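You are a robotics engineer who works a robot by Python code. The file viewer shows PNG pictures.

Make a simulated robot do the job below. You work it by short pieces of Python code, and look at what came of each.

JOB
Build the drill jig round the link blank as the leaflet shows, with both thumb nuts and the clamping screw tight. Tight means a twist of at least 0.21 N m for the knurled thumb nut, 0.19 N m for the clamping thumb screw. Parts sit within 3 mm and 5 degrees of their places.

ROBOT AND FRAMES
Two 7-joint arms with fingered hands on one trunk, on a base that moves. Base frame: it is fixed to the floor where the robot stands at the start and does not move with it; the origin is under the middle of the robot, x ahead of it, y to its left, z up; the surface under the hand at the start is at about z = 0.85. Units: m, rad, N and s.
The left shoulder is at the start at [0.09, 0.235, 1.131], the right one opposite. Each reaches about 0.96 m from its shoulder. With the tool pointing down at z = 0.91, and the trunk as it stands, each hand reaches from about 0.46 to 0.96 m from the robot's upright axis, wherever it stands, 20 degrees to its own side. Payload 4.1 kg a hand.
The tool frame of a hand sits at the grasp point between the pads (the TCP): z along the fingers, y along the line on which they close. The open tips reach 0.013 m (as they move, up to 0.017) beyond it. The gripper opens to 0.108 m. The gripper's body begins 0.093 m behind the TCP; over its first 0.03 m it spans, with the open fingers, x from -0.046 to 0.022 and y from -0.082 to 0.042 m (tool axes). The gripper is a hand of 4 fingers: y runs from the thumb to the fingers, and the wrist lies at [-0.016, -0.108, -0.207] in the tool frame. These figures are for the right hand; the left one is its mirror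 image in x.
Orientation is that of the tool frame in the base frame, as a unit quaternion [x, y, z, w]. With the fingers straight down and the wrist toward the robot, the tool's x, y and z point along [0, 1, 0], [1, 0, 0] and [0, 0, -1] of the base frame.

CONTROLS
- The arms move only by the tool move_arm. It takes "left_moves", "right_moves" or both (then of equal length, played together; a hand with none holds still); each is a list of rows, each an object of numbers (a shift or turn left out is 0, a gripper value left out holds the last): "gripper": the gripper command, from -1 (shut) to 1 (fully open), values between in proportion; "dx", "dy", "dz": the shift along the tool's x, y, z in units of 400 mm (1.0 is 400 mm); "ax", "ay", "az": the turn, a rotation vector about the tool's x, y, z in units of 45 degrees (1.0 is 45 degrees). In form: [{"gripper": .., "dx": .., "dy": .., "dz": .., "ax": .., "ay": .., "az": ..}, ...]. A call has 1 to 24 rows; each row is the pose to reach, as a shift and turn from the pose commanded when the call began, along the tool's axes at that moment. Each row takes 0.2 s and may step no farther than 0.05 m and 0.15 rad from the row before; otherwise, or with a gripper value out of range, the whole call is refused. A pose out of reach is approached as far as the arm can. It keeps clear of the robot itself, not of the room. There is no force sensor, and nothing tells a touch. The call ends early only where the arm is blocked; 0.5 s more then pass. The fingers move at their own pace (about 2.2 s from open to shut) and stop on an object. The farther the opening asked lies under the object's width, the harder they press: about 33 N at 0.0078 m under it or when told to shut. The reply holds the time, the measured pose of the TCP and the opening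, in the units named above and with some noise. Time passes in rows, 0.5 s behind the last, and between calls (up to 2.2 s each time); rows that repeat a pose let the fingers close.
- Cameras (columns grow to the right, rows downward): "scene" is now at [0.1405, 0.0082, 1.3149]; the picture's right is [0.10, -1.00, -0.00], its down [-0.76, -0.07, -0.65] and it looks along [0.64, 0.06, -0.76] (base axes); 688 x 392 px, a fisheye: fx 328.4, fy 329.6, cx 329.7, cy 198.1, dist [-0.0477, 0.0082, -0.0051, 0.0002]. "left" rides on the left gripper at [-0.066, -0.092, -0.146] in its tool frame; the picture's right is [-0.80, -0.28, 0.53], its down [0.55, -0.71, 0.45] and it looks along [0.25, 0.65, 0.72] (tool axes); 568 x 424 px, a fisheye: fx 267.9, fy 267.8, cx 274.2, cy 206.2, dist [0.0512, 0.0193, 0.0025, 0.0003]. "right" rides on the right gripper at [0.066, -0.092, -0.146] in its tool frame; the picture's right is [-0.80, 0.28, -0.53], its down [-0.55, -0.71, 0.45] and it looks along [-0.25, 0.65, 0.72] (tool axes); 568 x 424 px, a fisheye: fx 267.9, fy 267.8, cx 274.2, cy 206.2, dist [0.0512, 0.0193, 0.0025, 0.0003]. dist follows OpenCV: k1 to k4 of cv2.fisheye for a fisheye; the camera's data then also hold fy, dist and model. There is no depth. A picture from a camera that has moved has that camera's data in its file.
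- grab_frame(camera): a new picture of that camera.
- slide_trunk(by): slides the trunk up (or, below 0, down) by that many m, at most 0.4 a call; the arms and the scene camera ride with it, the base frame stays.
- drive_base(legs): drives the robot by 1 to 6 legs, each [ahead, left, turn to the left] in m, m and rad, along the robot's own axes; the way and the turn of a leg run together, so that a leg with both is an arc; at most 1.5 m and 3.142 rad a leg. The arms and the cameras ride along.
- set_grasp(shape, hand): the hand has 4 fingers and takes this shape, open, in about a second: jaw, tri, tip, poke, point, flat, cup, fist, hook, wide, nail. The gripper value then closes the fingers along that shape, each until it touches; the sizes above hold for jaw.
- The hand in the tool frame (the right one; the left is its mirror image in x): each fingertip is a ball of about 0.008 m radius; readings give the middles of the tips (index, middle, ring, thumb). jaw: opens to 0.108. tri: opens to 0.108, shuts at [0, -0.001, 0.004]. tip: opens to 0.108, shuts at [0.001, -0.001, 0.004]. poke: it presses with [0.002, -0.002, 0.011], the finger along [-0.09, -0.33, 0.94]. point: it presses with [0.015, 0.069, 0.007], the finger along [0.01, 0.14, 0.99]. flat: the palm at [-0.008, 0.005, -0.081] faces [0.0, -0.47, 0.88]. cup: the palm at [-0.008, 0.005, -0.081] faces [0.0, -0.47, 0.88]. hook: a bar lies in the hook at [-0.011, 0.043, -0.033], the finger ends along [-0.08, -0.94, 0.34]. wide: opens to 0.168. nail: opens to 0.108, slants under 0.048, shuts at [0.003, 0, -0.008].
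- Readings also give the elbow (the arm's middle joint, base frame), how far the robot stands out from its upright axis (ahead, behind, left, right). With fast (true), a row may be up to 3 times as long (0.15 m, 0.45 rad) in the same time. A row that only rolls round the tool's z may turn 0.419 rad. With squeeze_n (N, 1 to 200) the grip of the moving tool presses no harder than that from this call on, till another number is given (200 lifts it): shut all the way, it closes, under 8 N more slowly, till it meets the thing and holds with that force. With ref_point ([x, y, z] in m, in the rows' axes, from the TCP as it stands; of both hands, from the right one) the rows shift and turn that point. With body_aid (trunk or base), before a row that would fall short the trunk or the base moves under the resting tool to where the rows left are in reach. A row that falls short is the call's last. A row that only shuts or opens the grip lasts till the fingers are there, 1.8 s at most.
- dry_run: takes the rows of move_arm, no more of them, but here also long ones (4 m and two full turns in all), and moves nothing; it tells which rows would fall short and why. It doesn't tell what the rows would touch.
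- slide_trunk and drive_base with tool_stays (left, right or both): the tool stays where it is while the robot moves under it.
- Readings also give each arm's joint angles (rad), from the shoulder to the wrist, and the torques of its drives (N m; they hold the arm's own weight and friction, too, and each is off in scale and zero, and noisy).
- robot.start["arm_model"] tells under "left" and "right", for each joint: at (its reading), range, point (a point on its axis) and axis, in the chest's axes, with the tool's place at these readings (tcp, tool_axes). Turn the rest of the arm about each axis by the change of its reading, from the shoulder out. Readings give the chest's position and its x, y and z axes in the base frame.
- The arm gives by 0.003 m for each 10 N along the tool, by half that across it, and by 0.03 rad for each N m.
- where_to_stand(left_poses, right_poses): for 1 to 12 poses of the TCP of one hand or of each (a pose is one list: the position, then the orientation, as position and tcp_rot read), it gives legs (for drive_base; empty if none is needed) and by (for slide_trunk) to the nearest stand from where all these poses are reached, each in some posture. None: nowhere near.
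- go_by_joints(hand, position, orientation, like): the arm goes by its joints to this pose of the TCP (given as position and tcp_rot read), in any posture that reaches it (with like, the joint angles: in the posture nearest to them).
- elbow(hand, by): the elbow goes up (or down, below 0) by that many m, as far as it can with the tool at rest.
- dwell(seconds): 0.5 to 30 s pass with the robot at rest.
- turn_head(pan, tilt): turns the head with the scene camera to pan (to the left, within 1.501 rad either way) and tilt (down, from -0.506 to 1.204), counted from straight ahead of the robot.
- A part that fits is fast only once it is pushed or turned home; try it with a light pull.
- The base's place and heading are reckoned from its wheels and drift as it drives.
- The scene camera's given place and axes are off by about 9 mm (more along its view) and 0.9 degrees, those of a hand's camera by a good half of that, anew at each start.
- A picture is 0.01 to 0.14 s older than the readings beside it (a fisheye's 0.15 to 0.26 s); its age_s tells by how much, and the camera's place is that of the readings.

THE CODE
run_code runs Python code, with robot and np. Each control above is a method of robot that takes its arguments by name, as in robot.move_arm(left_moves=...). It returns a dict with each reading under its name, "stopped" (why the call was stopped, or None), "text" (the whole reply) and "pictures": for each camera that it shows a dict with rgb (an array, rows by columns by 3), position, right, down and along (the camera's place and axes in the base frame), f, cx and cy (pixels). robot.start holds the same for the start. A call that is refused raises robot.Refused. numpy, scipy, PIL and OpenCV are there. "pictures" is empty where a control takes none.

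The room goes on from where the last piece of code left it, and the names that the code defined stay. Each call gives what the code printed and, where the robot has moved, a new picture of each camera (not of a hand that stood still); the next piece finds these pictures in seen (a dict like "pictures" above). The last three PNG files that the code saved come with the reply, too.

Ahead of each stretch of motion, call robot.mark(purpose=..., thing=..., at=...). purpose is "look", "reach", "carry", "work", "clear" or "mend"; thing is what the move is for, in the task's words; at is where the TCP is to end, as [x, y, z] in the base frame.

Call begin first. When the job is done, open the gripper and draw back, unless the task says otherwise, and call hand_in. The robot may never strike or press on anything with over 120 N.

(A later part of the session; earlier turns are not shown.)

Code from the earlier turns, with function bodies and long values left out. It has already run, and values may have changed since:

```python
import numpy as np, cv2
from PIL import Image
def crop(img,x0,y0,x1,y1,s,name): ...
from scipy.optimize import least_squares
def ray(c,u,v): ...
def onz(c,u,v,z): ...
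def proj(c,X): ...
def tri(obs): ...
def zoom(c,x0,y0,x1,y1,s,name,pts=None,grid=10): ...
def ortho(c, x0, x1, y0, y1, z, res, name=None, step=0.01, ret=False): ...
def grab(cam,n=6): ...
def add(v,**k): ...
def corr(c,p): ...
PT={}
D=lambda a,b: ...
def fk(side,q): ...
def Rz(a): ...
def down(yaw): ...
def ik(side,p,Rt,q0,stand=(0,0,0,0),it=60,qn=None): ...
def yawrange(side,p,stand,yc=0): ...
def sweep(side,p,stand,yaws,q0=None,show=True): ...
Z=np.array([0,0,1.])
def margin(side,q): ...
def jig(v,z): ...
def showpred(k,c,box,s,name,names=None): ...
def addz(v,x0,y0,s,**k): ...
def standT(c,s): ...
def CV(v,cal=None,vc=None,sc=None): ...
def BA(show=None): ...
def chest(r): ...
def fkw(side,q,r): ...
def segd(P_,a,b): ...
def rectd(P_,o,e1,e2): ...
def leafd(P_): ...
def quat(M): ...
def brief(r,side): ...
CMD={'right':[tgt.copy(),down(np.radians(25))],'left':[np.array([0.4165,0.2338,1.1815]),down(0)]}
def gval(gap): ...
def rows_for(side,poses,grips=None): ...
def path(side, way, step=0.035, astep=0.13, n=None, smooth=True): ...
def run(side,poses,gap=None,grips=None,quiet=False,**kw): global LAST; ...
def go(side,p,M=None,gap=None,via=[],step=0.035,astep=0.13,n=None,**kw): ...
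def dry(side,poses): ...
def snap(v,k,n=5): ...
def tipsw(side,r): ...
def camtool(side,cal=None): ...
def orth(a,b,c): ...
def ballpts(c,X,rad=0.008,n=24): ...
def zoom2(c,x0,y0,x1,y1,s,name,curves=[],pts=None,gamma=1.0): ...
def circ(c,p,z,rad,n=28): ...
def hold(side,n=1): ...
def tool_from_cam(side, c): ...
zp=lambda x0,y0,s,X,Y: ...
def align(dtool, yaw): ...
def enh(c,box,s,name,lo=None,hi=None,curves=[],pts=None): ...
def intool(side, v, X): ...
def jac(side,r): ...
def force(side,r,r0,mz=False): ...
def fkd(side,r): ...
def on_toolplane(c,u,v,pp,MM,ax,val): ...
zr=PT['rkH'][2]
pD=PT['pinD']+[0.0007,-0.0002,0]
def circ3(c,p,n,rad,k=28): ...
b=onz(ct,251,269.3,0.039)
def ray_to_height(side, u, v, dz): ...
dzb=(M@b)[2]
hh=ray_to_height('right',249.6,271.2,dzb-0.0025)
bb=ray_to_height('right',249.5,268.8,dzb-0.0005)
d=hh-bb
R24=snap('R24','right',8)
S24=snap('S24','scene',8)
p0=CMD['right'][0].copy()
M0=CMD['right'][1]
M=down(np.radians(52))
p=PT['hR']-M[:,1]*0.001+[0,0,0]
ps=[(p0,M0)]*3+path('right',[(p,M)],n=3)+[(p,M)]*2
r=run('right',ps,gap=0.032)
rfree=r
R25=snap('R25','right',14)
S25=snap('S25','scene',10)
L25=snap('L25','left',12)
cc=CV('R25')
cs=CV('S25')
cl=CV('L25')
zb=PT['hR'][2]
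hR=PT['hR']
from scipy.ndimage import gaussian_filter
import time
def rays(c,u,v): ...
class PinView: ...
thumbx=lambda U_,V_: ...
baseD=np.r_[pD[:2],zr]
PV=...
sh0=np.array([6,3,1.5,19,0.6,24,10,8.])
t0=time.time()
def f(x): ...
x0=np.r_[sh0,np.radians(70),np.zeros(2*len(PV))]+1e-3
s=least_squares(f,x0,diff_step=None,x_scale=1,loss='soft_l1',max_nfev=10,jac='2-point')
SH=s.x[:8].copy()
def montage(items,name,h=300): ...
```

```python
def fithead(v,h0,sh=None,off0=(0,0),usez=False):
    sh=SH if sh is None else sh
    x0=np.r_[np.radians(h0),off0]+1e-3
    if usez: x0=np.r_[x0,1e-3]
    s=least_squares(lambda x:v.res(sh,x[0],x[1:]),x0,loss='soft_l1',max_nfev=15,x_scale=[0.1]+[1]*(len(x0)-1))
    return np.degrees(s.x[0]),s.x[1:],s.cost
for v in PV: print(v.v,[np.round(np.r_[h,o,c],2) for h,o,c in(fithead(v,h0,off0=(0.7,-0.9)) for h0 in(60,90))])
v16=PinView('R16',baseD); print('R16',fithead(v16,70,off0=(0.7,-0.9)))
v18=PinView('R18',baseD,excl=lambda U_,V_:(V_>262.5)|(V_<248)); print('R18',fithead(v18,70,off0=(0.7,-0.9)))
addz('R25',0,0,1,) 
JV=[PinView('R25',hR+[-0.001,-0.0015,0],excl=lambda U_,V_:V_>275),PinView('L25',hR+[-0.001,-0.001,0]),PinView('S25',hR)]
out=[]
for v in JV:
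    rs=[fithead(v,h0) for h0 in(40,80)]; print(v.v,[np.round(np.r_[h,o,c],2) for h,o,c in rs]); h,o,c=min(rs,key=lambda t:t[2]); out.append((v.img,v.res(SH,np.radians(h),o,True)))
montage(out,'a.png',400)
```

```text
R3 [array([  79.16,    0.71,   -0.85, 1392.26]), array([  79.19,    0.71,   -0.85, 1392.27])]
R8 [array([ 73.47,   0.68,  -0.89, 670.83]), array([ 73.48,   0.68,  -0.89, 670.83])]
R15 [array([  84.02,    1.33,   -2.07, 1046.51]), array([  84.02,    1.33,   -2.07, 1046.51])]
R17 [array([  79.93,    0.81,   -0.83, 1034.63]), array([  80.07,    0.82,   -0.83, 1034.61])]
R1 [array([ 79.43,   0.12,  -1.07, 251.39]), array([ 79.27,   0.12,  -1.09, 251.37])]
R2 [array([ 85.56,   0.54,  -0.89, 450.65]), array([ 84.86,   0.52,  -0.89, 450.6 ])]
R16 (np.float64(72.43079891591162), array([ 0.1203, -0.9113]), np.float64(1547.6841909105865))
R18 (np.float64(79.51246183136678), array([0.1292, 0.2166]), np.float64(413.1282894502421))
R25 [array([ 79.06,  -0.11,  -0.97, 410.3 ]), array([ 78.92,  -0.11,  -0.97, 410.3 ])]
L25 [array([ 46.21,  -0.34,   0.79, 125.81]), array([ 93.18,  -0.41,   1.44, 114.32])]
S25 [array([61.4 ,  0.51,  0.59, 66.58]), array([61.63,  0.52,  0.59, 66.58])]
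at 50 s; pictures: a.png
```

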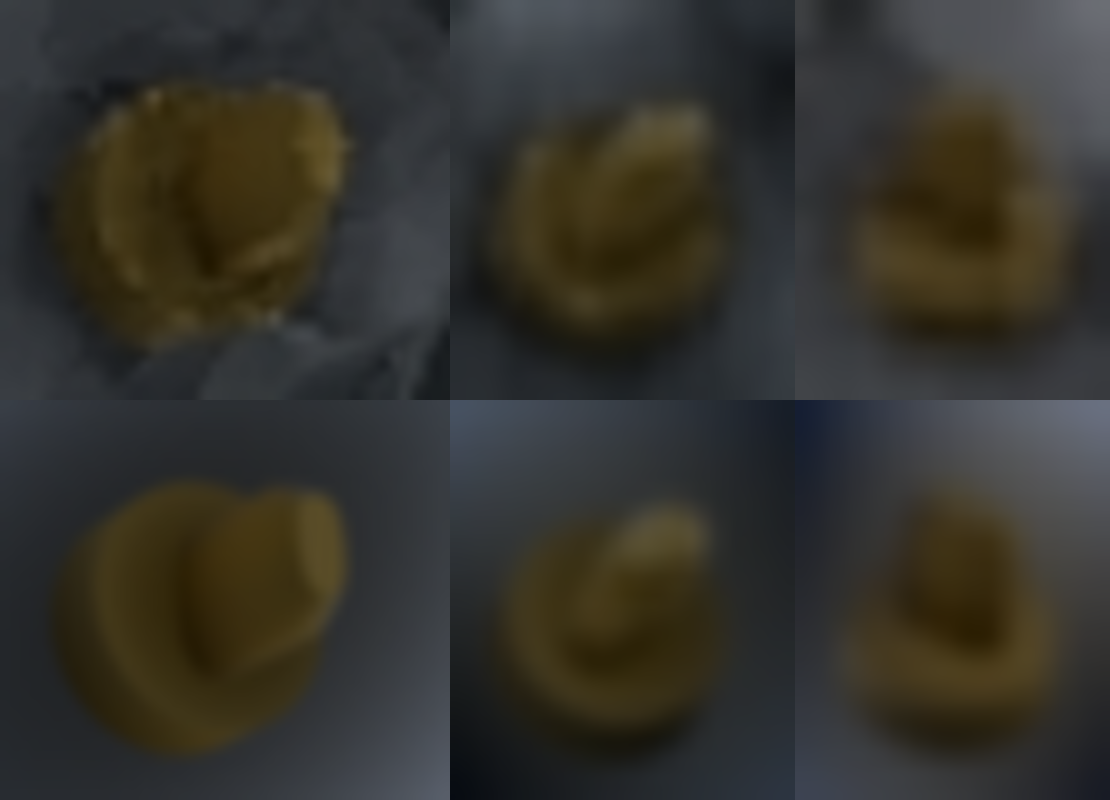

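```python
pin_t=intool('right','R25',hR+[-0.0011,-0.0025,0]); print(pin_t)
AX=CMD['right'][0]+CMD['right'][1]@pin_t; print(AX,hR)
def about(AXp,yaw,z,off=(-0.0005,0.0012)):
    M=down(np.radians(yaw)); p=AXp-M@[off[0],off[1],0]; p[2]=z; return (p,M)
robot.mark(purpose='work',thing='diamond locating pin',at=[0.411,-0.062,0.889])
zg=AX[2]+0.0168; print(zg)
ps=[about(AX,55,0.898),about(AX,58,0.893),about(AX,59,zg),about(AX,59,zg),about(AX,59,zg)]
r=run('right',ps,grips=[gval(0.026),None,None,gval(0.008),None],squeeze_n=8); brief(r,'right'); print('F',force('right',r,rfree))
```

```text
[-0.0004  0.0013  0.0294]
[ 0.4127 -0.0605  0.8726] [ 0.4122 -0.0605  0.8726]
0.8893615954617354
t 52.8 stop None cmd [ 0.4116 -0.0613  0.8894] read-cmd mm [-0.6 -0.2 -0.2] mrad [-1.4  2.5  0.7] gap 0.0133 tq [19.55, 5.44, 9.42, 1.66, -1.27, 1.21, 0.02]
t 52.8 stopped None pos [0.411, -0.0615, 0.8892] rot [0.267, 0.964, -0.001, -0.001] gap 0.0133 
 q [1.204, 0.838, -1.302, 1.997, 1.08, -0.876, 0.482] tq [19.55, 5.44, 9.42, 1.66, -1.27, 1.21, 0.02] 
 tips [[0.0081, 0.0138, 0.0045], [-0.0101, 0.0128, 0.0046], [-0.0266, 0.0102, -0.001], [0.0004, -0.015, 0.0031]] elbow [0.2168, -0.4681, 1.1205]
F [-1.1 -2.1  1.6]
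at 53 s; pictures: scene, right
```

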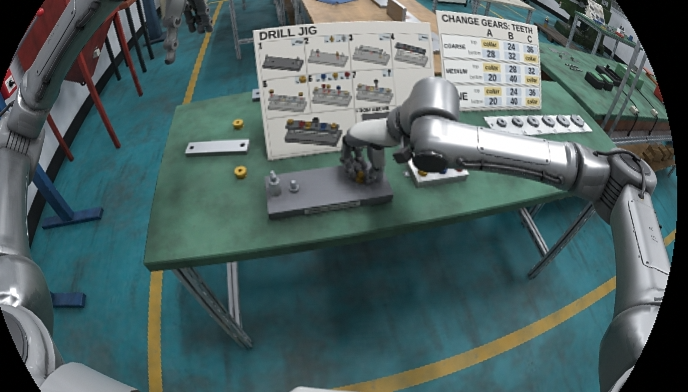

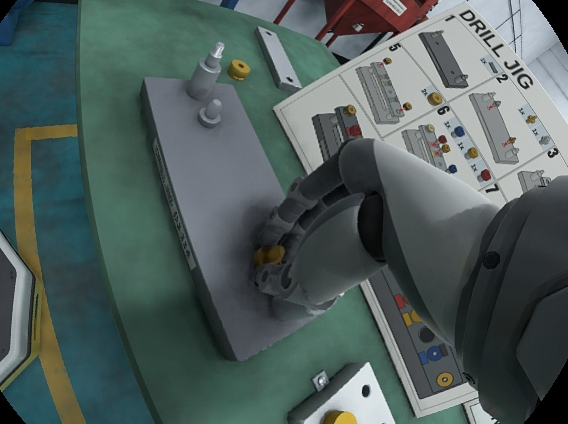

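```python
R26=snap('R26','right',8)
ps=[about(AX,y,zg) for y in(55,49,42,36,31,31)]
r=run('right',ps); brief(r,'right'); print('F',force('right',r,rfree))
R27=snap('R27','right',8)
r=run('right',[about(AX,31,zg)]*3,gap=0.025); brief(r,'right')
R28=snap('R28','right',12)
zoom2(R27,230,235,300,300,12,'a.png',gamma=0.7)
zoom2(R28,230,235,300,300,12,'b.png',gamma=0.7)
v=PinView('R28',hR,excl=lambda U_,V_:V_>271); rs=[fithead(v,h0) for h0 in(30,70)]; print([np.round(np.r_[h,o,c],2) for h,o,c in rs])
h,o,c=min(rs,key=lambda t:t[2]); montage([(v.img,v.res(SH,np.radians(h),o,True))],'c.png',400)
```

```text
t 54.2 stop None cmd [ 0.4114 -0.0607  0.8894] read-cmd mm [-0.6 -0.5  1.1] mrad [3.7 2.5 1.4] gap 0.0122 tq [18.02, 4.52, 8.67, 2.39, -1.5, 0.92, 0.11]
t 54.2 stopped None pos [0.4108, -0.0612, 0.8905] rot [0.492, 0.871, 0.001, -0.002] gap 0.0122 
 q [1.134, 0.773, -1.271, 2.072, 0.724, -1.178, 1.087] tq [18.02, 4.52, 8.67, 2.39, -1.5, 0.92, 0.11] 
 tips [[0.0087, 0.0131, 0.0038], [-0.0099, 0.0122, 0.0043], [-0.0274, 0.0088, -0.0004], [0.0004, -0.015, 0.0031]] elbow [0.215, -0.4555, 1.0882]
F [ 0.1 -0.6  0.1]
t 56.1 stop None cmd [ 0.4114 -0.0607  0.8894] read-cmd mm [ 1.3 -0.3 -0.2] mrad [2.  3.5 1.4] gap 0.0239 tq [19.07, 5.24, 9.52, 2.63, -1.29, 0.7, 0.02]
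t 56.1 stopped None pos [0.4127, -0.061, 0.8892] rot [0.492, 0.871, 0.0, -0.002] gap 0.0239 
 q [1.134, 0.773, -1.272, 2.07, 0.724, -1.178, 1.087] tq [19.07, 5.24, 9.52, 2.63, -1.29, 0.7, 0.02] 
 tips [[0.0096, 0.0196, 0.0047], [-0.0103, 0.02, 0.004], [-0.0273, 0.0213, -0.0007], [-0.001, -0.0213, 0.0037]] elbow [0.2134, -0.4581, 1.0862]
[array([ 52.06,  -1.13,  -0.2 , 500.23]), array([ 52.1 ,  -1.13,  -0.2 , 500.23])]
at 56 s; pictures: scene, right, a.png, b.png, c.png
```

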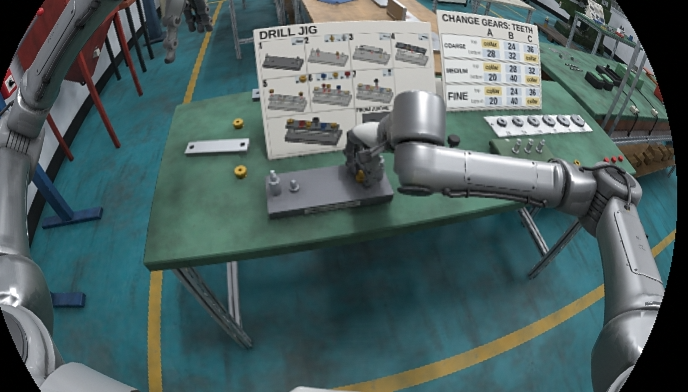

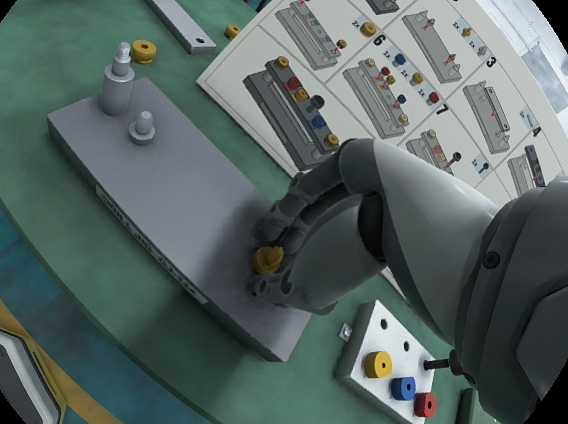

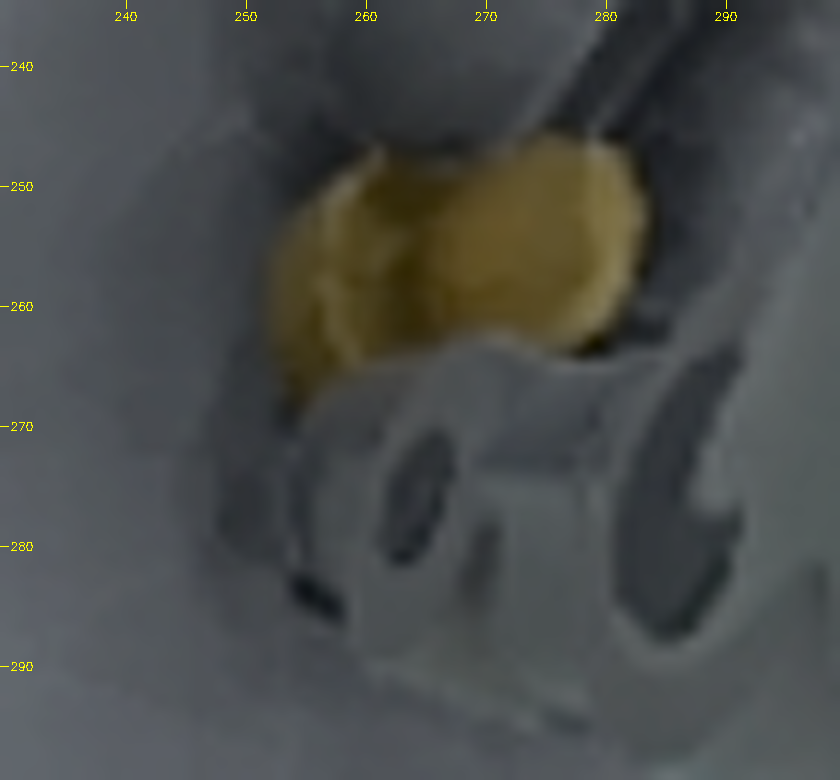

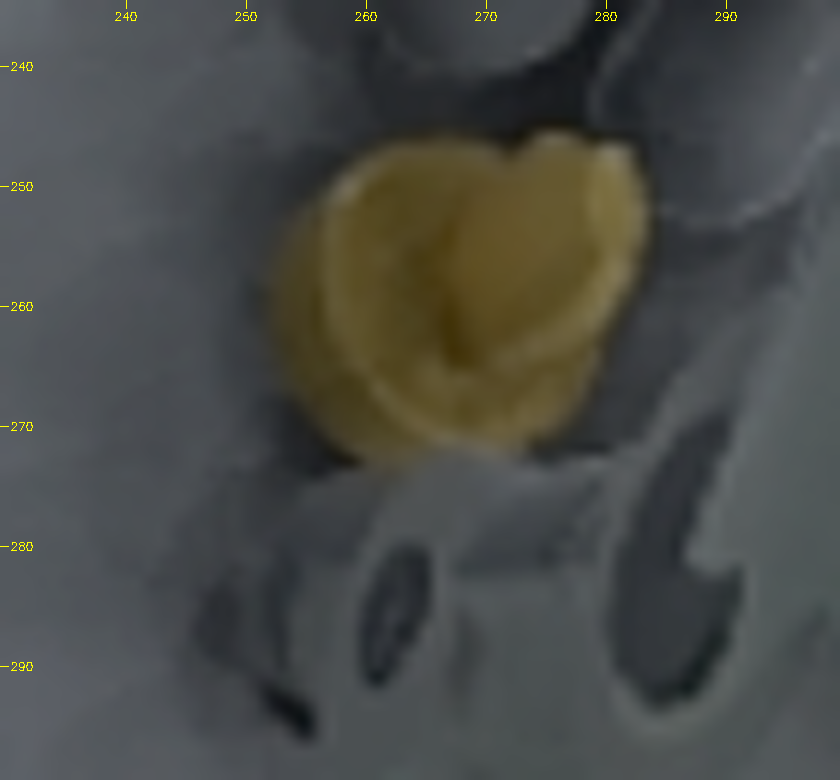

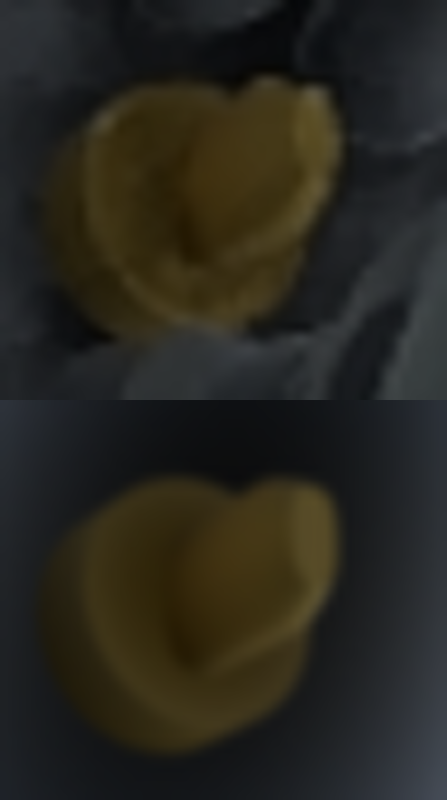

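```python
ps=[about(AX,y,zg) for y in(35,42,49,56,61.5,61.5,61.5)]
r=run('right',ps); print('F',force('right',r,rfree))
R29=snap('R29','right',12)
v=PinView('R29',hR,excl=lambda U_,V_:V_>271.5); rs=[fithead(v,h0) for h0 in(30,70)]; print([np.round(np.r_[h,o,c],2) for h,o,c in rs])
h,o,c=min(rs,key=lambda t:t[2]); montage([(v.img,v.res(SH,np.radians(h),o,True))],'c.png',400)
zoom2(R29,230,235,300,300,12,'b.png',gamma=0.7)
```

```text
t 57.6 stop None cmd [ 0.4117 -0.0613  0.8894] read-cmd mm [-0.3  0.8 -0.4] mrad [-2.4 -1.4  0.2] gap 0.0259 tq [19.7, 6.21, 10.18, 1.77, -1.22, 0.99, 0.07]
F [ 0.2 -0.2 -0.4]
[array([ 55.26,  -1.57,  -1.72, 827.35]), array([ 56.14,  -1.57,  -1.71, 827.57])]
at 58 s; pictures: scene, right, c.png, b.png
```

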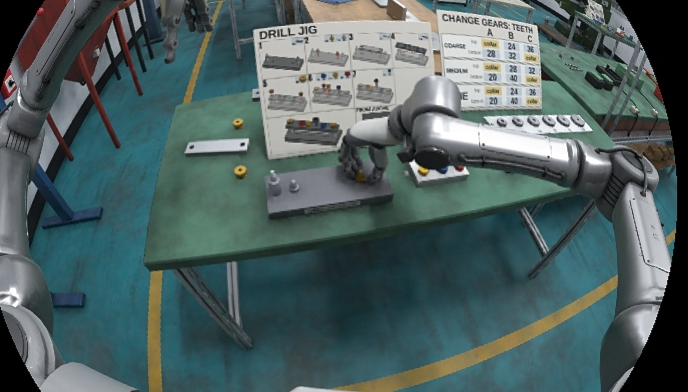

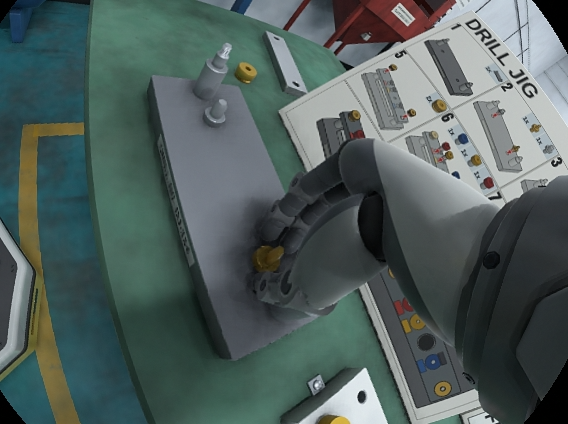

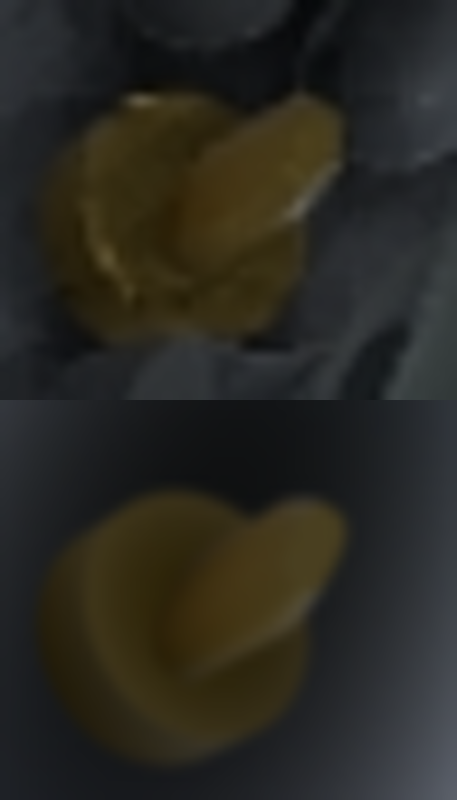

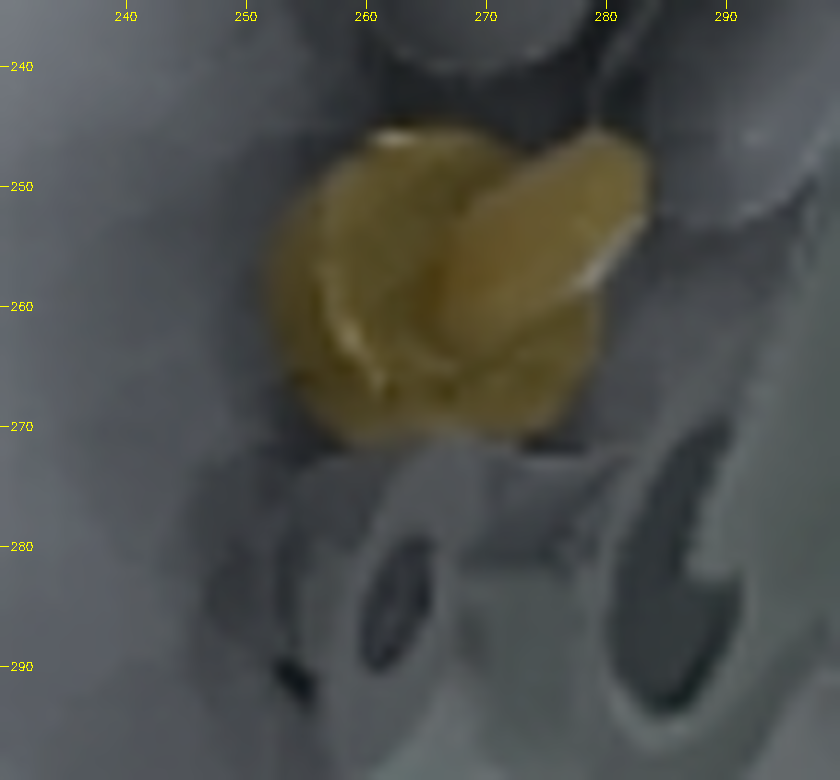

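```python
r=run('right',[about(AX,61.5,zg)]*2,gap=0.0095,squeeze_n=8); brief(r,'right')
ps=[about(AX,y,zg) for y in(57,50,43,36,30,27.5,27.5)]
r=run('right',ps); brief(r,'right'); print('F',force('right',r,rfree))
R30=snap('R30','right',8)
r=run('right',[about(AX,27.5,zg)]*3,gap=0.025); brief(r,'right')
R31=snap('R31','right',14)
zoom2(R31,230,235,300,300,12,'b.png',gamma=0.7)
v=PinView('R31',hR,excl=lambda U_,V_:V_>271); rs=[fithead(v,h0) for h0 in(0,40)]; print([np.round(np.r_[h,o,c],2) for h,o,c in rs])
h,o,c=min(rs,key=lambda t:t[2]); montage([(v.img,v.res(SH,np.radians(h),o,True))],'c.png',400)
```

```text
t 59.1 stop None cmd [ 0.4117 -0.0613  0.8894] read-cmd mm [ 0.8 -0.1  1.2] mrad [ 1.  -4.4  2.6] gap 0.015 tq [19.55, 5.86, 8.9, 1.67, -1.08, 1.0, 0.0]
t 59.1 stopped None pos [0.4125, -0.0614, 0.8906] rot [0.245, 0.97, 0.001, 0.002] gap 0.015 
 q [1.22, 0.846, -1.309, 1.99, 1.126, -0.85, 0.415] tq [19.55, 5.86, 8.9, 1.67, -1.08, 1.0, 0.0] 
 tips [[0.0081, 0.013, 0.0028], [-0.0104, 0.014, 0.0034], [-0.0277, 0.0095, -0.0002], [0.0004, -0.0137, 0.0023]] elbow [0.2188, -0.4713, 1.1249]
t 61.0 stop None cmd [ 0.4114 -0.0606  0.8894] read-cmd mm [-0.1 -0.5  3.1] mrad [ 1.   1.7 -0.3] gap 0.0142 tq [18.12, 4.43, 8.04, 1.97, -1.5, 1.0, 0.15]
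t 61.0 stopped None pos [0.4113, -0.0611, 0.8925] rot [0.519, 0.855, 0.0, -0.001] gap 0.0142 
 q [1.133, 0.757, -1.271, 2.073, 0.695, -1.232, 1.154] tq [18.12, 4.43, 8.04, 1.97, -1.5, 1.0, 0.15] 
 tips [[0.0082, 0.0106, 0.0033], [-0.0104, 0.014, 0.0034], [-0.0277, 0.0095, -0.0002], [0.0, -0.0142, 0.0025]] elbow [0.2154, -0.4556, 1.0824]
F [-1.1 -1.5  1.3]
t 62.6 stop None cmd [ 0.4114 -0.0606  0.8894] read-cmd mm [ 0.2 -0.1  0.8] mrad [ 1.   1.7 -3. ] gap 0.0245 tq [19.17, 5.91, 9.89, 2.91, -1.51, 0.66, 0.09]
t 62.6 stopped None pos [0.4116, -0.0607, 0.8902] rot [0.52, 0.854, 0.0, -0.001] gap 0.0245 
 q [1.129, 0.756, -1.272, 2.073, 0.689, -1.232, 1.155] tq [19.17, 5.91, 9.89, 2.91, -1.51, 0.66, 0.09] 
 tips [[0.0092, 0.0188, 0.0035], [-0.0099, 0.02, 0.0039], [-0.0273, 0.0212, 0.0], [-0.0005, -0.0199, 0.0034]] elbow [0.214, -0.4492, 1.0867]
[array([ 29.53,  -0.67,   0.89, 534.89]), array([ 30.66,  -0.66,   0.86, 534.58])]
at 63 s; pictures: scene, right, b.png, c.png
```

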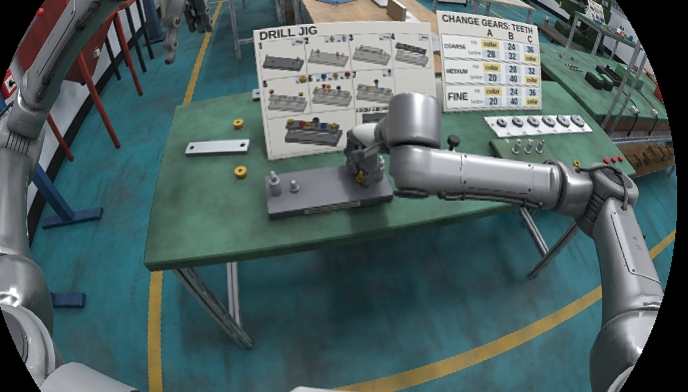

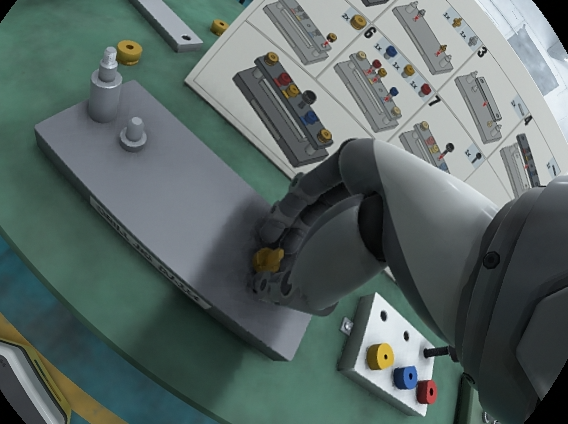

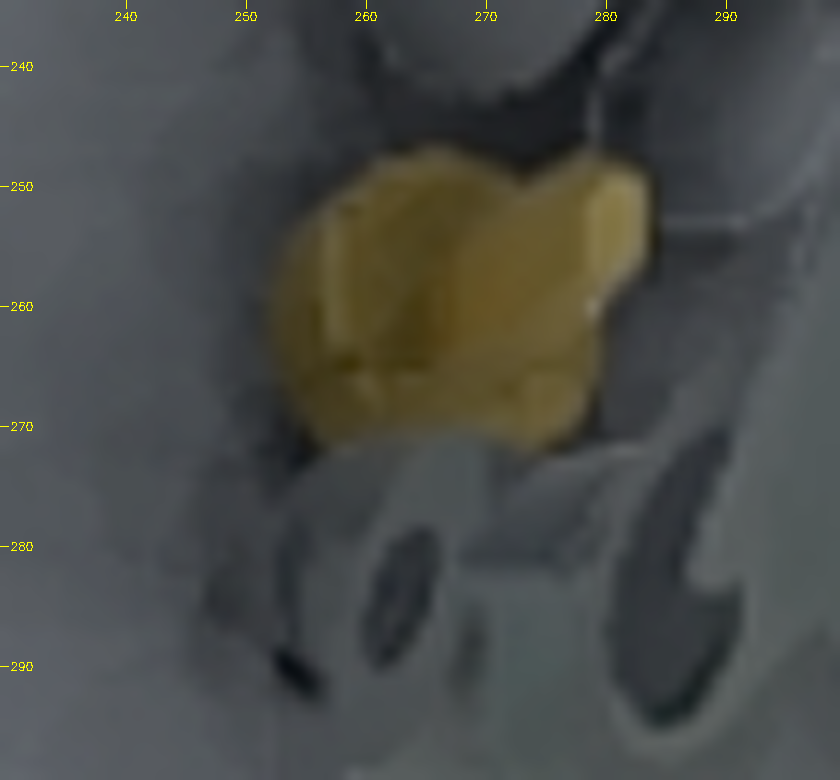

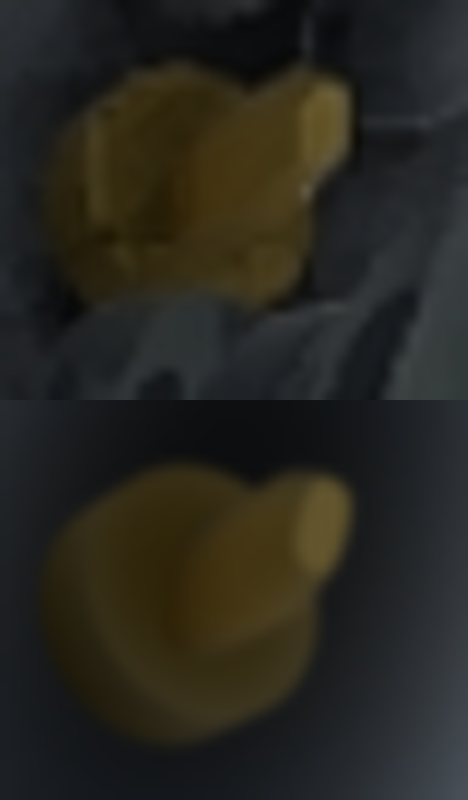

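```python
def layers2(s,sh,hd,off):
    a,b,cw,z1,st,H,rc,hc=sh
    p0=s.p0-off[:2]; ch,shn=np.cos(hd),np.sin(hd)
    nrm=np.hypot(a,b-cw)
    cov=lambda d:np.clip(0.5-d/(s.px*1.5),0,1)
    def g(z):
        p=p0+s.sl*z; x=p[...,0]*ch+p[...,1]*shn; y=-p[...,0]*shn+p[...,1]*ch
        sc=1 if z<z1 else 1-(1-st)*((z-z1)/(H-z1))
        d1=((b-cw)*np.abs(x)+a*np.abs(y)-a*b*sc)/nrm; d2=np.abs(x)-a*sc
        return np.maximum(d1,d2),x/a,y/b
    top=cov(g(H)[0]); acc=top.copy(); Zs=[np.zeros_like(top) for i in range(7)]
    for z in np.linspace(H,hc,26)[1:]:
        d,x,y=g(z); cvv=np.maximum(cov(d),acc); w=cvv-acc; acc=cvv; an=np.arctan2(y,x); t=(z-hc)/(H-hc)
        for k,fn in enumerate((np.cos(an),np.sin(an),np.cos(2*an),np.sin(2*an),t,t*t,float(z>z1))): Zs[k]+=w*fn
    side=acc-top
    p=p0+s.sl*hc; rr=np.hypot(p[...,0],p[...,1]); ctp=np.maximum(cov(rr-rc),acc)-acc; acc=acc+ctp
    zc=np.clip(-(p0*s.sl).sum(-1)/(s.sl**2).sum(-1),0,hc); pc=p0+s.sl*zc[...,None]
    cs_=np.maximum(cov(np.hypot(pc[...,0],pc[...,1])-rc),acc)-acc; acc=acc+cs_; bg=1-acc
    X,Y=p[...,0]/10,p[...,1]/10; X0,Y0=p0[...,0]/10,p0[...,1]/10
    L=[top,side]+Zs[:6]+[ctp,ctp*X,ctp*Y,ctp*(X*X+Y*Y),cs_,cs_*X0,cs_*Y0,bg,bg*X0,bg*Y0,bg*X0*Y0,bg*X0**2,bg*Y0**2]
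    L=np.stack(L,-1); L=gaussian_filter(L,(0.5*s.ss,0.5*s.ss,0))
    return L.reshape(s.h,s.ss,s.w,s.ss,-1).mean((1,3))
layers1=PinView.layers; PinView.layers=layers2
groups=[[PV[0],PV[1],PV[3]],[JV[0]],[PinView('R28',hR+[-.001,0,0],excl=lambda U_,V_:V_>271),PinView('R29',hR+[-.0015,-.0017,0],excl=lambda U_,V_:V_>271.5)],[PinView('R31',hR+[-.0007,.0009,0],excl=lambda U_,V_:V_>270)]]
flat=[(gi,v) for gi,g in enumerate(groups) for v in g]
sh0=np.array([5.9,3.3,1.0,20,0.65,24,10,7.8]); t0=time.time()
cache={}
def rv(i,sh,hd,off):
    key=(i,)+tuple(sh)+(hd,)+tuple(off)
    if key not in cache: cache[key]=flat[i][1].res(sh,hd,off)
    return cache[key]
def f(x):
    sh=x[:8]; return np.concatenate([rv(i,sh,x[8+gi],x[12+2*i:14+2*i]) for i,(gi,v) in enumerate(flat)]+[(sh-sh0)/np.array([.3,1,1,2,.2,.5,.2,.5])*3])
x0=np.r_[sh0,np.radians([77,79,53,30]),[.7,-.85]*3,[-.1,-1],[0,0]*3]+1e-3
s=least_squares(f,x0,x_scale=np.r_[np.ones(4),0.1,np.ones(3),[0.1]*4,np.ones(14)],loss='soft_l1',max_nfev=14); print(time.time()-t0,s.x[:8],np.degrees(s.x[8:12]),s.x[12:],s.cost); cache={}
SH=s.x[:8].copy()
montage([(v.img,v.res(SH,s.x[8+gi],s.x[12+2*i:14+2*i],True)) for i,(gi,v) in enumerate(flat)],'a.png',230)
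for i,(gi,v) in enumerate(flat): print(v.v,fithead(v,np.degrees(s.x[8+gi]),off0=s.x[12+2*i:14+2*i]))
cc=CV('R31'); ortho(cc,hR[0]-0.014,hR[0]+0.01,hR[1]-0.01,hR[1]+0.012,zb+0.024,0.00003,'b.png',step=0.005)
```

```text
43.005361795425415 [ 5.6301  3.5954  1.7051 19.9069  0.6267 23.7413  9.9414  7.4469] [76.6258 77.0724 53.4209 25.1327] [ 0.7045 -0.7911  0.6687 -0.8679  0.9359 -0.7293 -0.0958 -1.0122 -0.0249 -0.2139 -0.2061  0.0681  0.0715  0.0573] 4921.288111958656
R3 (np.float64(78.06306676891256), array([ 0.7078, -0.7966]), np.float64(1394.3566533563892))
R8 (np.float64(74.53484282857683), array([ 0.6641, -0.8588]), np.float64(620.402583474784))
R17 (np.float64(78.38195415023341), array([ 0.9616, -0.7122]), np.float64(1023.6752235423277))
R25 (np.float64(77.13679967130561), array([-0.0983, -1.01  ]), np.float64(389.2447801475999))
R28 (np.float64(52.6404518938095), array([-0.0266, -0.2306]), np.float64(414.98540546953006))
R29 (np.float64(53.809227909648364), array([-0.2185,  0.0661]), np.float64(620.9709634489082))
R31 (np.float64(24.97260168236273), array([0.0733, 0.0577]), np.float64(442.52861429219666))
at 63 s; pictures: a.png, b.png
```

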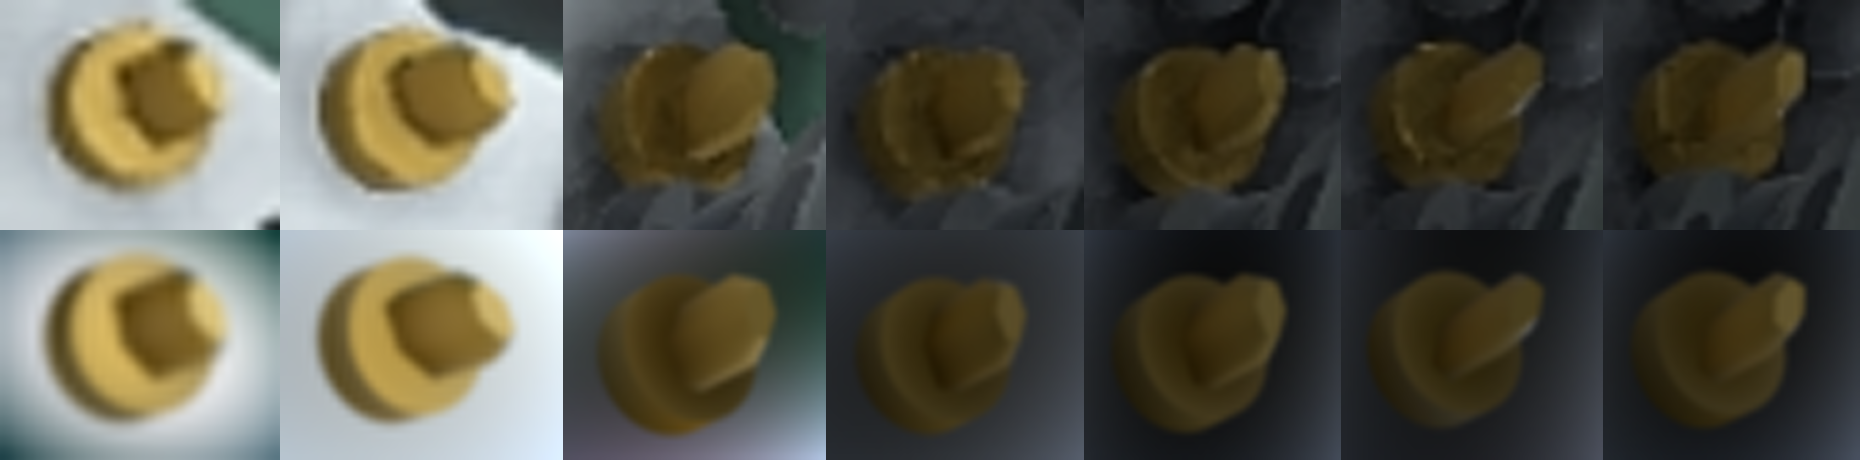

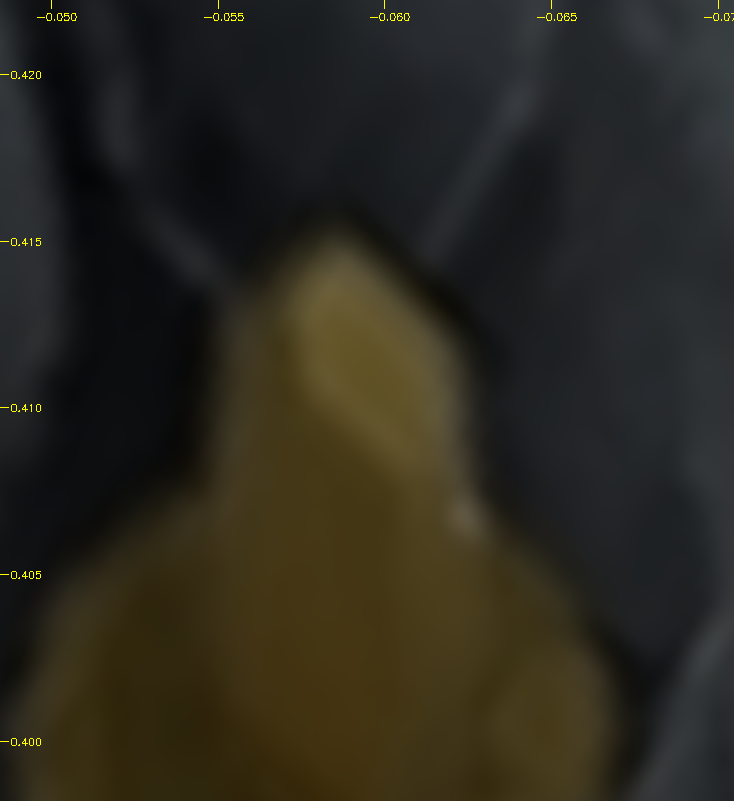

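```python
r=run('right',[about(AX,y,zg) for y in(32,39,44,44,44)])
R32=snap('R32','right',14)
v=PinView('R32',hR,excl=lambda U_,V_:V_>270); rs=[fithead(v,h0) for h0 in(5,40)]; print([np.round(np.r_[h,o,c],2) for h,o,c in rs])
h,o,c=min(rs,key=lambda t:t[2]); montage([(v.img,v.res(SH,np.radians(h),o,True))],'c.png',400)
ortho(CV('R32'),hR[0]-0.014,hR[0]+0.01,hR[1]-0.012,hR[1]+0.010,zb+0.024,0.00003,'b.png',step=0.005)
```

```text
t 63.8 stop None cmd [ 0.4115 -0.061   0.8894] read-cmd mm [ 1.1 -0.3  1.3] mrad [-1.8  0.8 -2.7] gap 0.0228 tq [19.68, 6.48, 9.24, 2.67, -1.28, 0.77, 0.06]
[array([ 25.91,  -0.51,  -0.52, 594.55]), array([ 25.9 ,  -0.51,  -0.52, 594.55])]
at 64 s; pictures: scene, right, c.png, b.png
```

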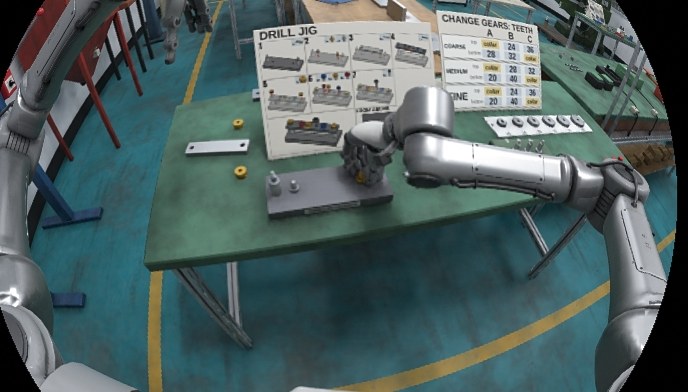

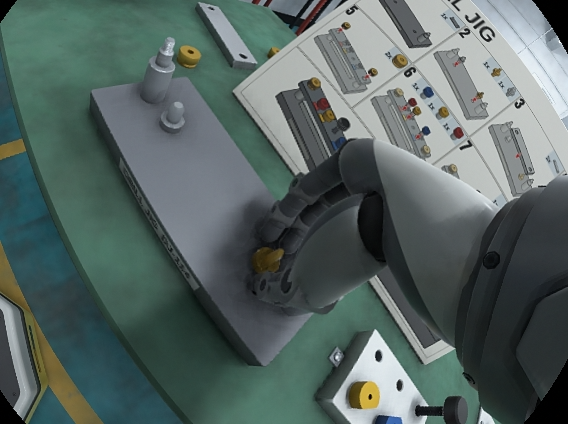

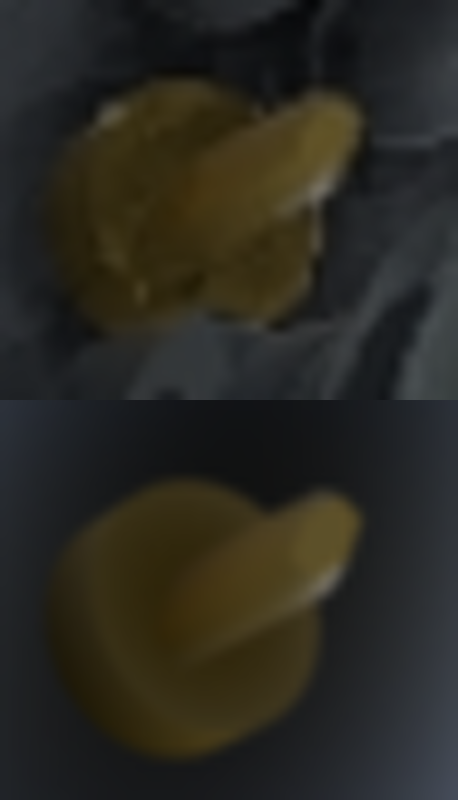

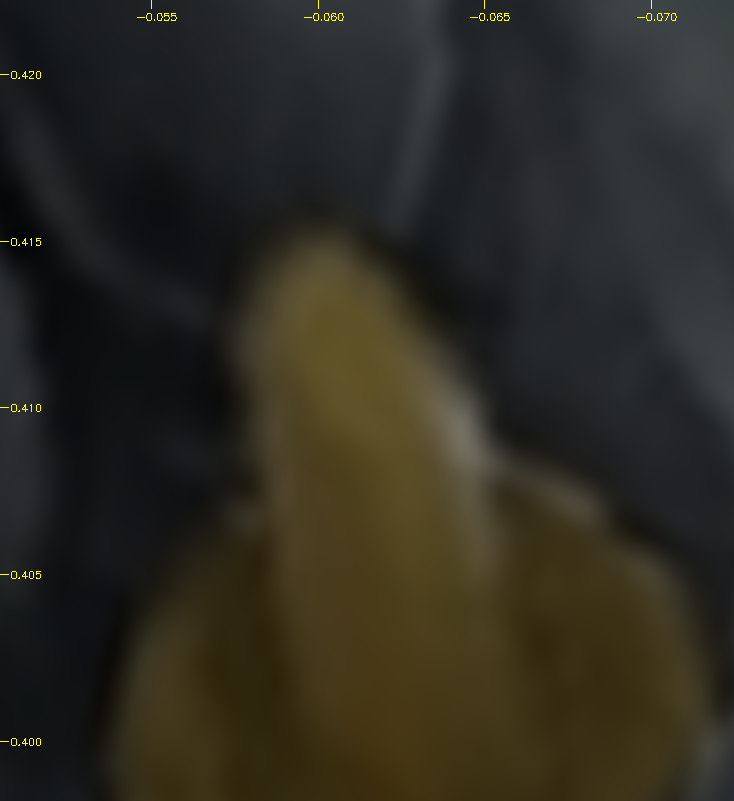

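```python
r=run('right',[about(AX,44,zg)]*2,gap=0.008,squeeze_n=8,quiet=True); print(r['right_fingertips'])
ps=[about(AX,y,zg) for y in(41,37,33.7)]+[about(AX,33.7,zg-0.003)]*2+[about(AX,33.7,zg)]
r=run('right',ps); print(r['right_fingertips'])
r=run('right',[about(AX,33.7,zg)]*3,gap=0.026); brief(r,'right')
R33=snap('R33','right',14)
v=PinView('R33',hR,excl=lambda U_,V_:V_>271); rs=[fithead(v,h0) for h0 in(0,35)]; print([np.round(np.r_[h,o,c],2) for h,o,c in rs])
h,o,c=min(rs,key=lambda t:t[2]); montage([(v.img,v.res(SH,np.radians(h),o,True))],'c.png',400)
ortho(CV('R33'),hR[0]-0.014,hR[0]+0.01,hR[1]-0.012,hR[1]+0.010,zb+0.024,0.00003,'b.png',step=0.005)
```

```text
[[0.0089, 0.0135, 0.0041], [-0.01, 0.0121, 0.0029], [-0.0263, 0.0092, 0.0001], [0.0007, -0.0153, 0.0027]]
t 67.0 stop None cmd [ 0.4114 -0.0608  0.8894] read-cmd mm [-0.   0.4  0.7] mrad [-1.9 -3.5 -0.1] gap 0.0137 tq [19.58, 4.85, 9.96, 2.77, -1.24, 1.0, 0.16]
[[0.0089, 0.0135, 0.0041], [-0.01, 0.0133, 0.0044], [-0.0263, 0.0092, 0.0001], [0.0007, -0.0153, 0.0027]]
t 68.5 stop None cmd [ 0.4114 -0.0608  0.8894] read-cmd mm [ 0.5 -0.  -0.2] mrad [-2.7 -0.8 -0.1] gap 0.0258 tq [18.89, 6.3, 9.57, 3.39, -1.43, 0.83, 0.09]
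t 68.5 stopped None pos [0.4119, -0.0608, 0.8892] rot [0.472, 0.882, -0.001, 0.001] gap 0.0258 
 q [1.145, 0.784, -1.283, 2.07, 0.74, -1.145, 1.047] tq [18.89, 6.3, 9.57, 3.39, -1.43, 0.83, 0.09] 
 tips [[0.0091, 0.0203, 0.004], [-0.0103, 0.0199, 0.0041], [-0.0273, 0.0222, 0.0005], [-0.0004, -0.0219, 0.0026]] elbow [0.2147, -0.4631, 1.0886]
[array([ 17.12,  -2.36,   0.99, 593.63]), array([ 21.66,  -2.36,   0.98, 587.68])]
at 69 s; pictures: scene, right, c.png, b.png
```

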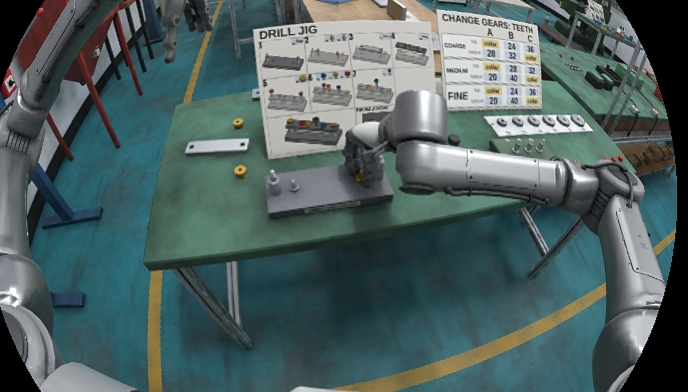

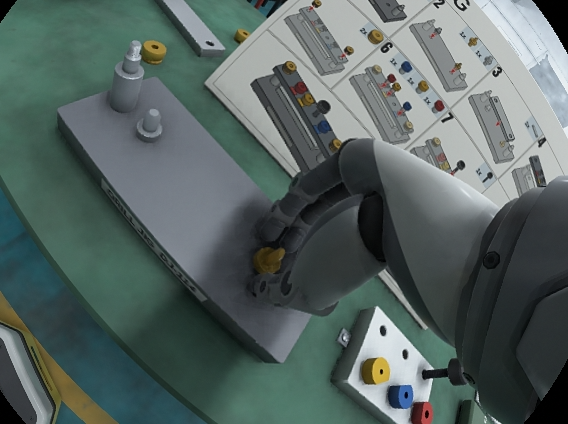

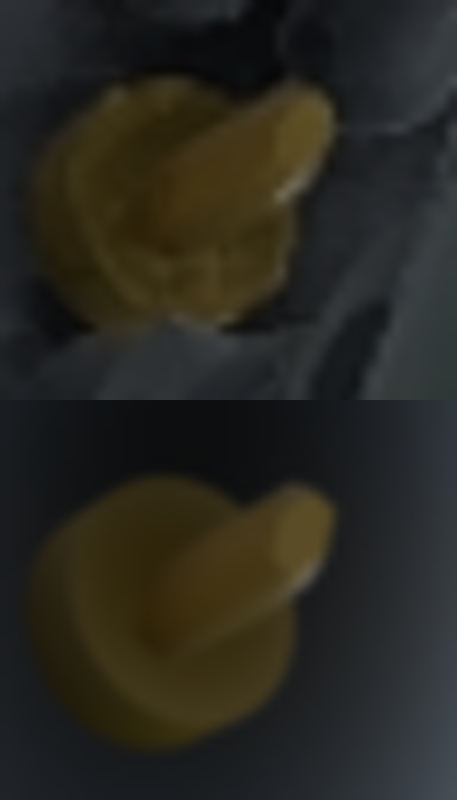

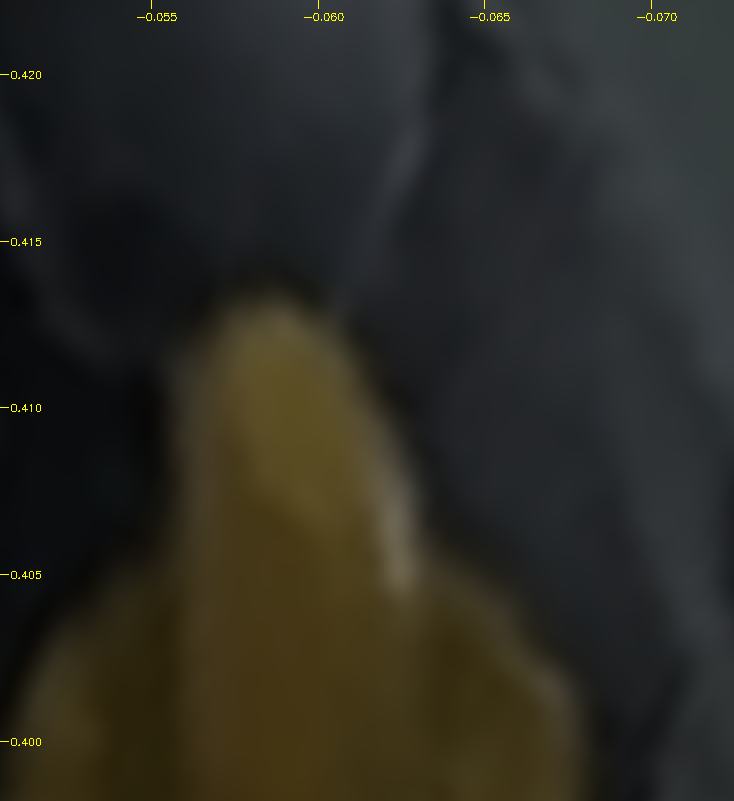

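```python
def scan(v,hs,off0):
    out=[]
    for h in hs:
        s=least_squares(lambda x:v.res(SH,np.radians(h),x),np.array(off0)+1e-3,loss='soft_l1',max_nfev=6); out.append(s.cost)
    return np.round(np.array(out)-min(out),1)
hs=np.arange(6,34,3); print(hs)
print(scan(PinView('R33',hR+[-.0023,.001,0],excl=lambda U_,V_:V_>271),hs,(0,0)))
print(scan(PinView('R32',hR+[-.0005,-.0005,0],excl=lambda U_,V_:V_>270),hs+10.3,(0,0)))
robot.mark(purpose='clear',thing='diamond locating pin',at=[0.46,-0.26,0.99])
p0=CMD['right'][0].copy(); M0=CMD['right'][1]
M=down(np.radians(45))
ps=path('right',[(p0+Z*0.03,M0),(p0+Z*0.07+[0.003,-0.005,0],down(np.radians(38))),(np.array([0.435,-0.14,0.965]),M)],step=0.03)
r=run('right',ps+[ps[-1]]*2)
R34=snap('R34','right',14); cc=CV('R34'); u=proj(cc,hR).astype(int); print(u)
zoom2(R34,u[0]-45,u[1]-100,u[0]+65,u[1]+60,6,'a.png',pts=[proj(cc,PT[n]) for n in PT])
v=PinView('R34',hR); rs=[fithead(v,h0) for h0 in(0,35)]; print([np.round(np.r_[h,o,c],2) for h,o,c in rs])
h,o,c=min(rs,key=lambda t:t[2]); montage([(v.img,v.res(SH,np.radians(h),o,True))],'c.png',400); print(scan(v,hs,o))
```

```text
[ 6  9 12 15 18 21 24 27 30 33]
[47.  32.2 19.3  9.8  5.8  0.   2.  15.1 32.5 51.1]
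[ 29.6  16.2   5.1   0.    5.3  19.9  43.6  70.   95.2 116.2]
t 70.4 stop None cmd [ 0.435 -0.14   0.965] read-cmd mm [-0.9 -1.8 -1.6] mrad [-0.8 -1.8 -5. ] gap 0.0257 tq [18.95, 6.76, 9.91, 1.55, -1.41, 0.92, 0.07]
[180 211]
[array([ 24.74,   0.46,   0.39, 340.24]), array([ 24.75,   0.46,   0.39, 340.24])]
[165.6 143.5 110.9  78.9  45.9  16.5   0.    6.7  31.9  58.5]
at 70 s; pictures: scene, right, a.png, c.png
```

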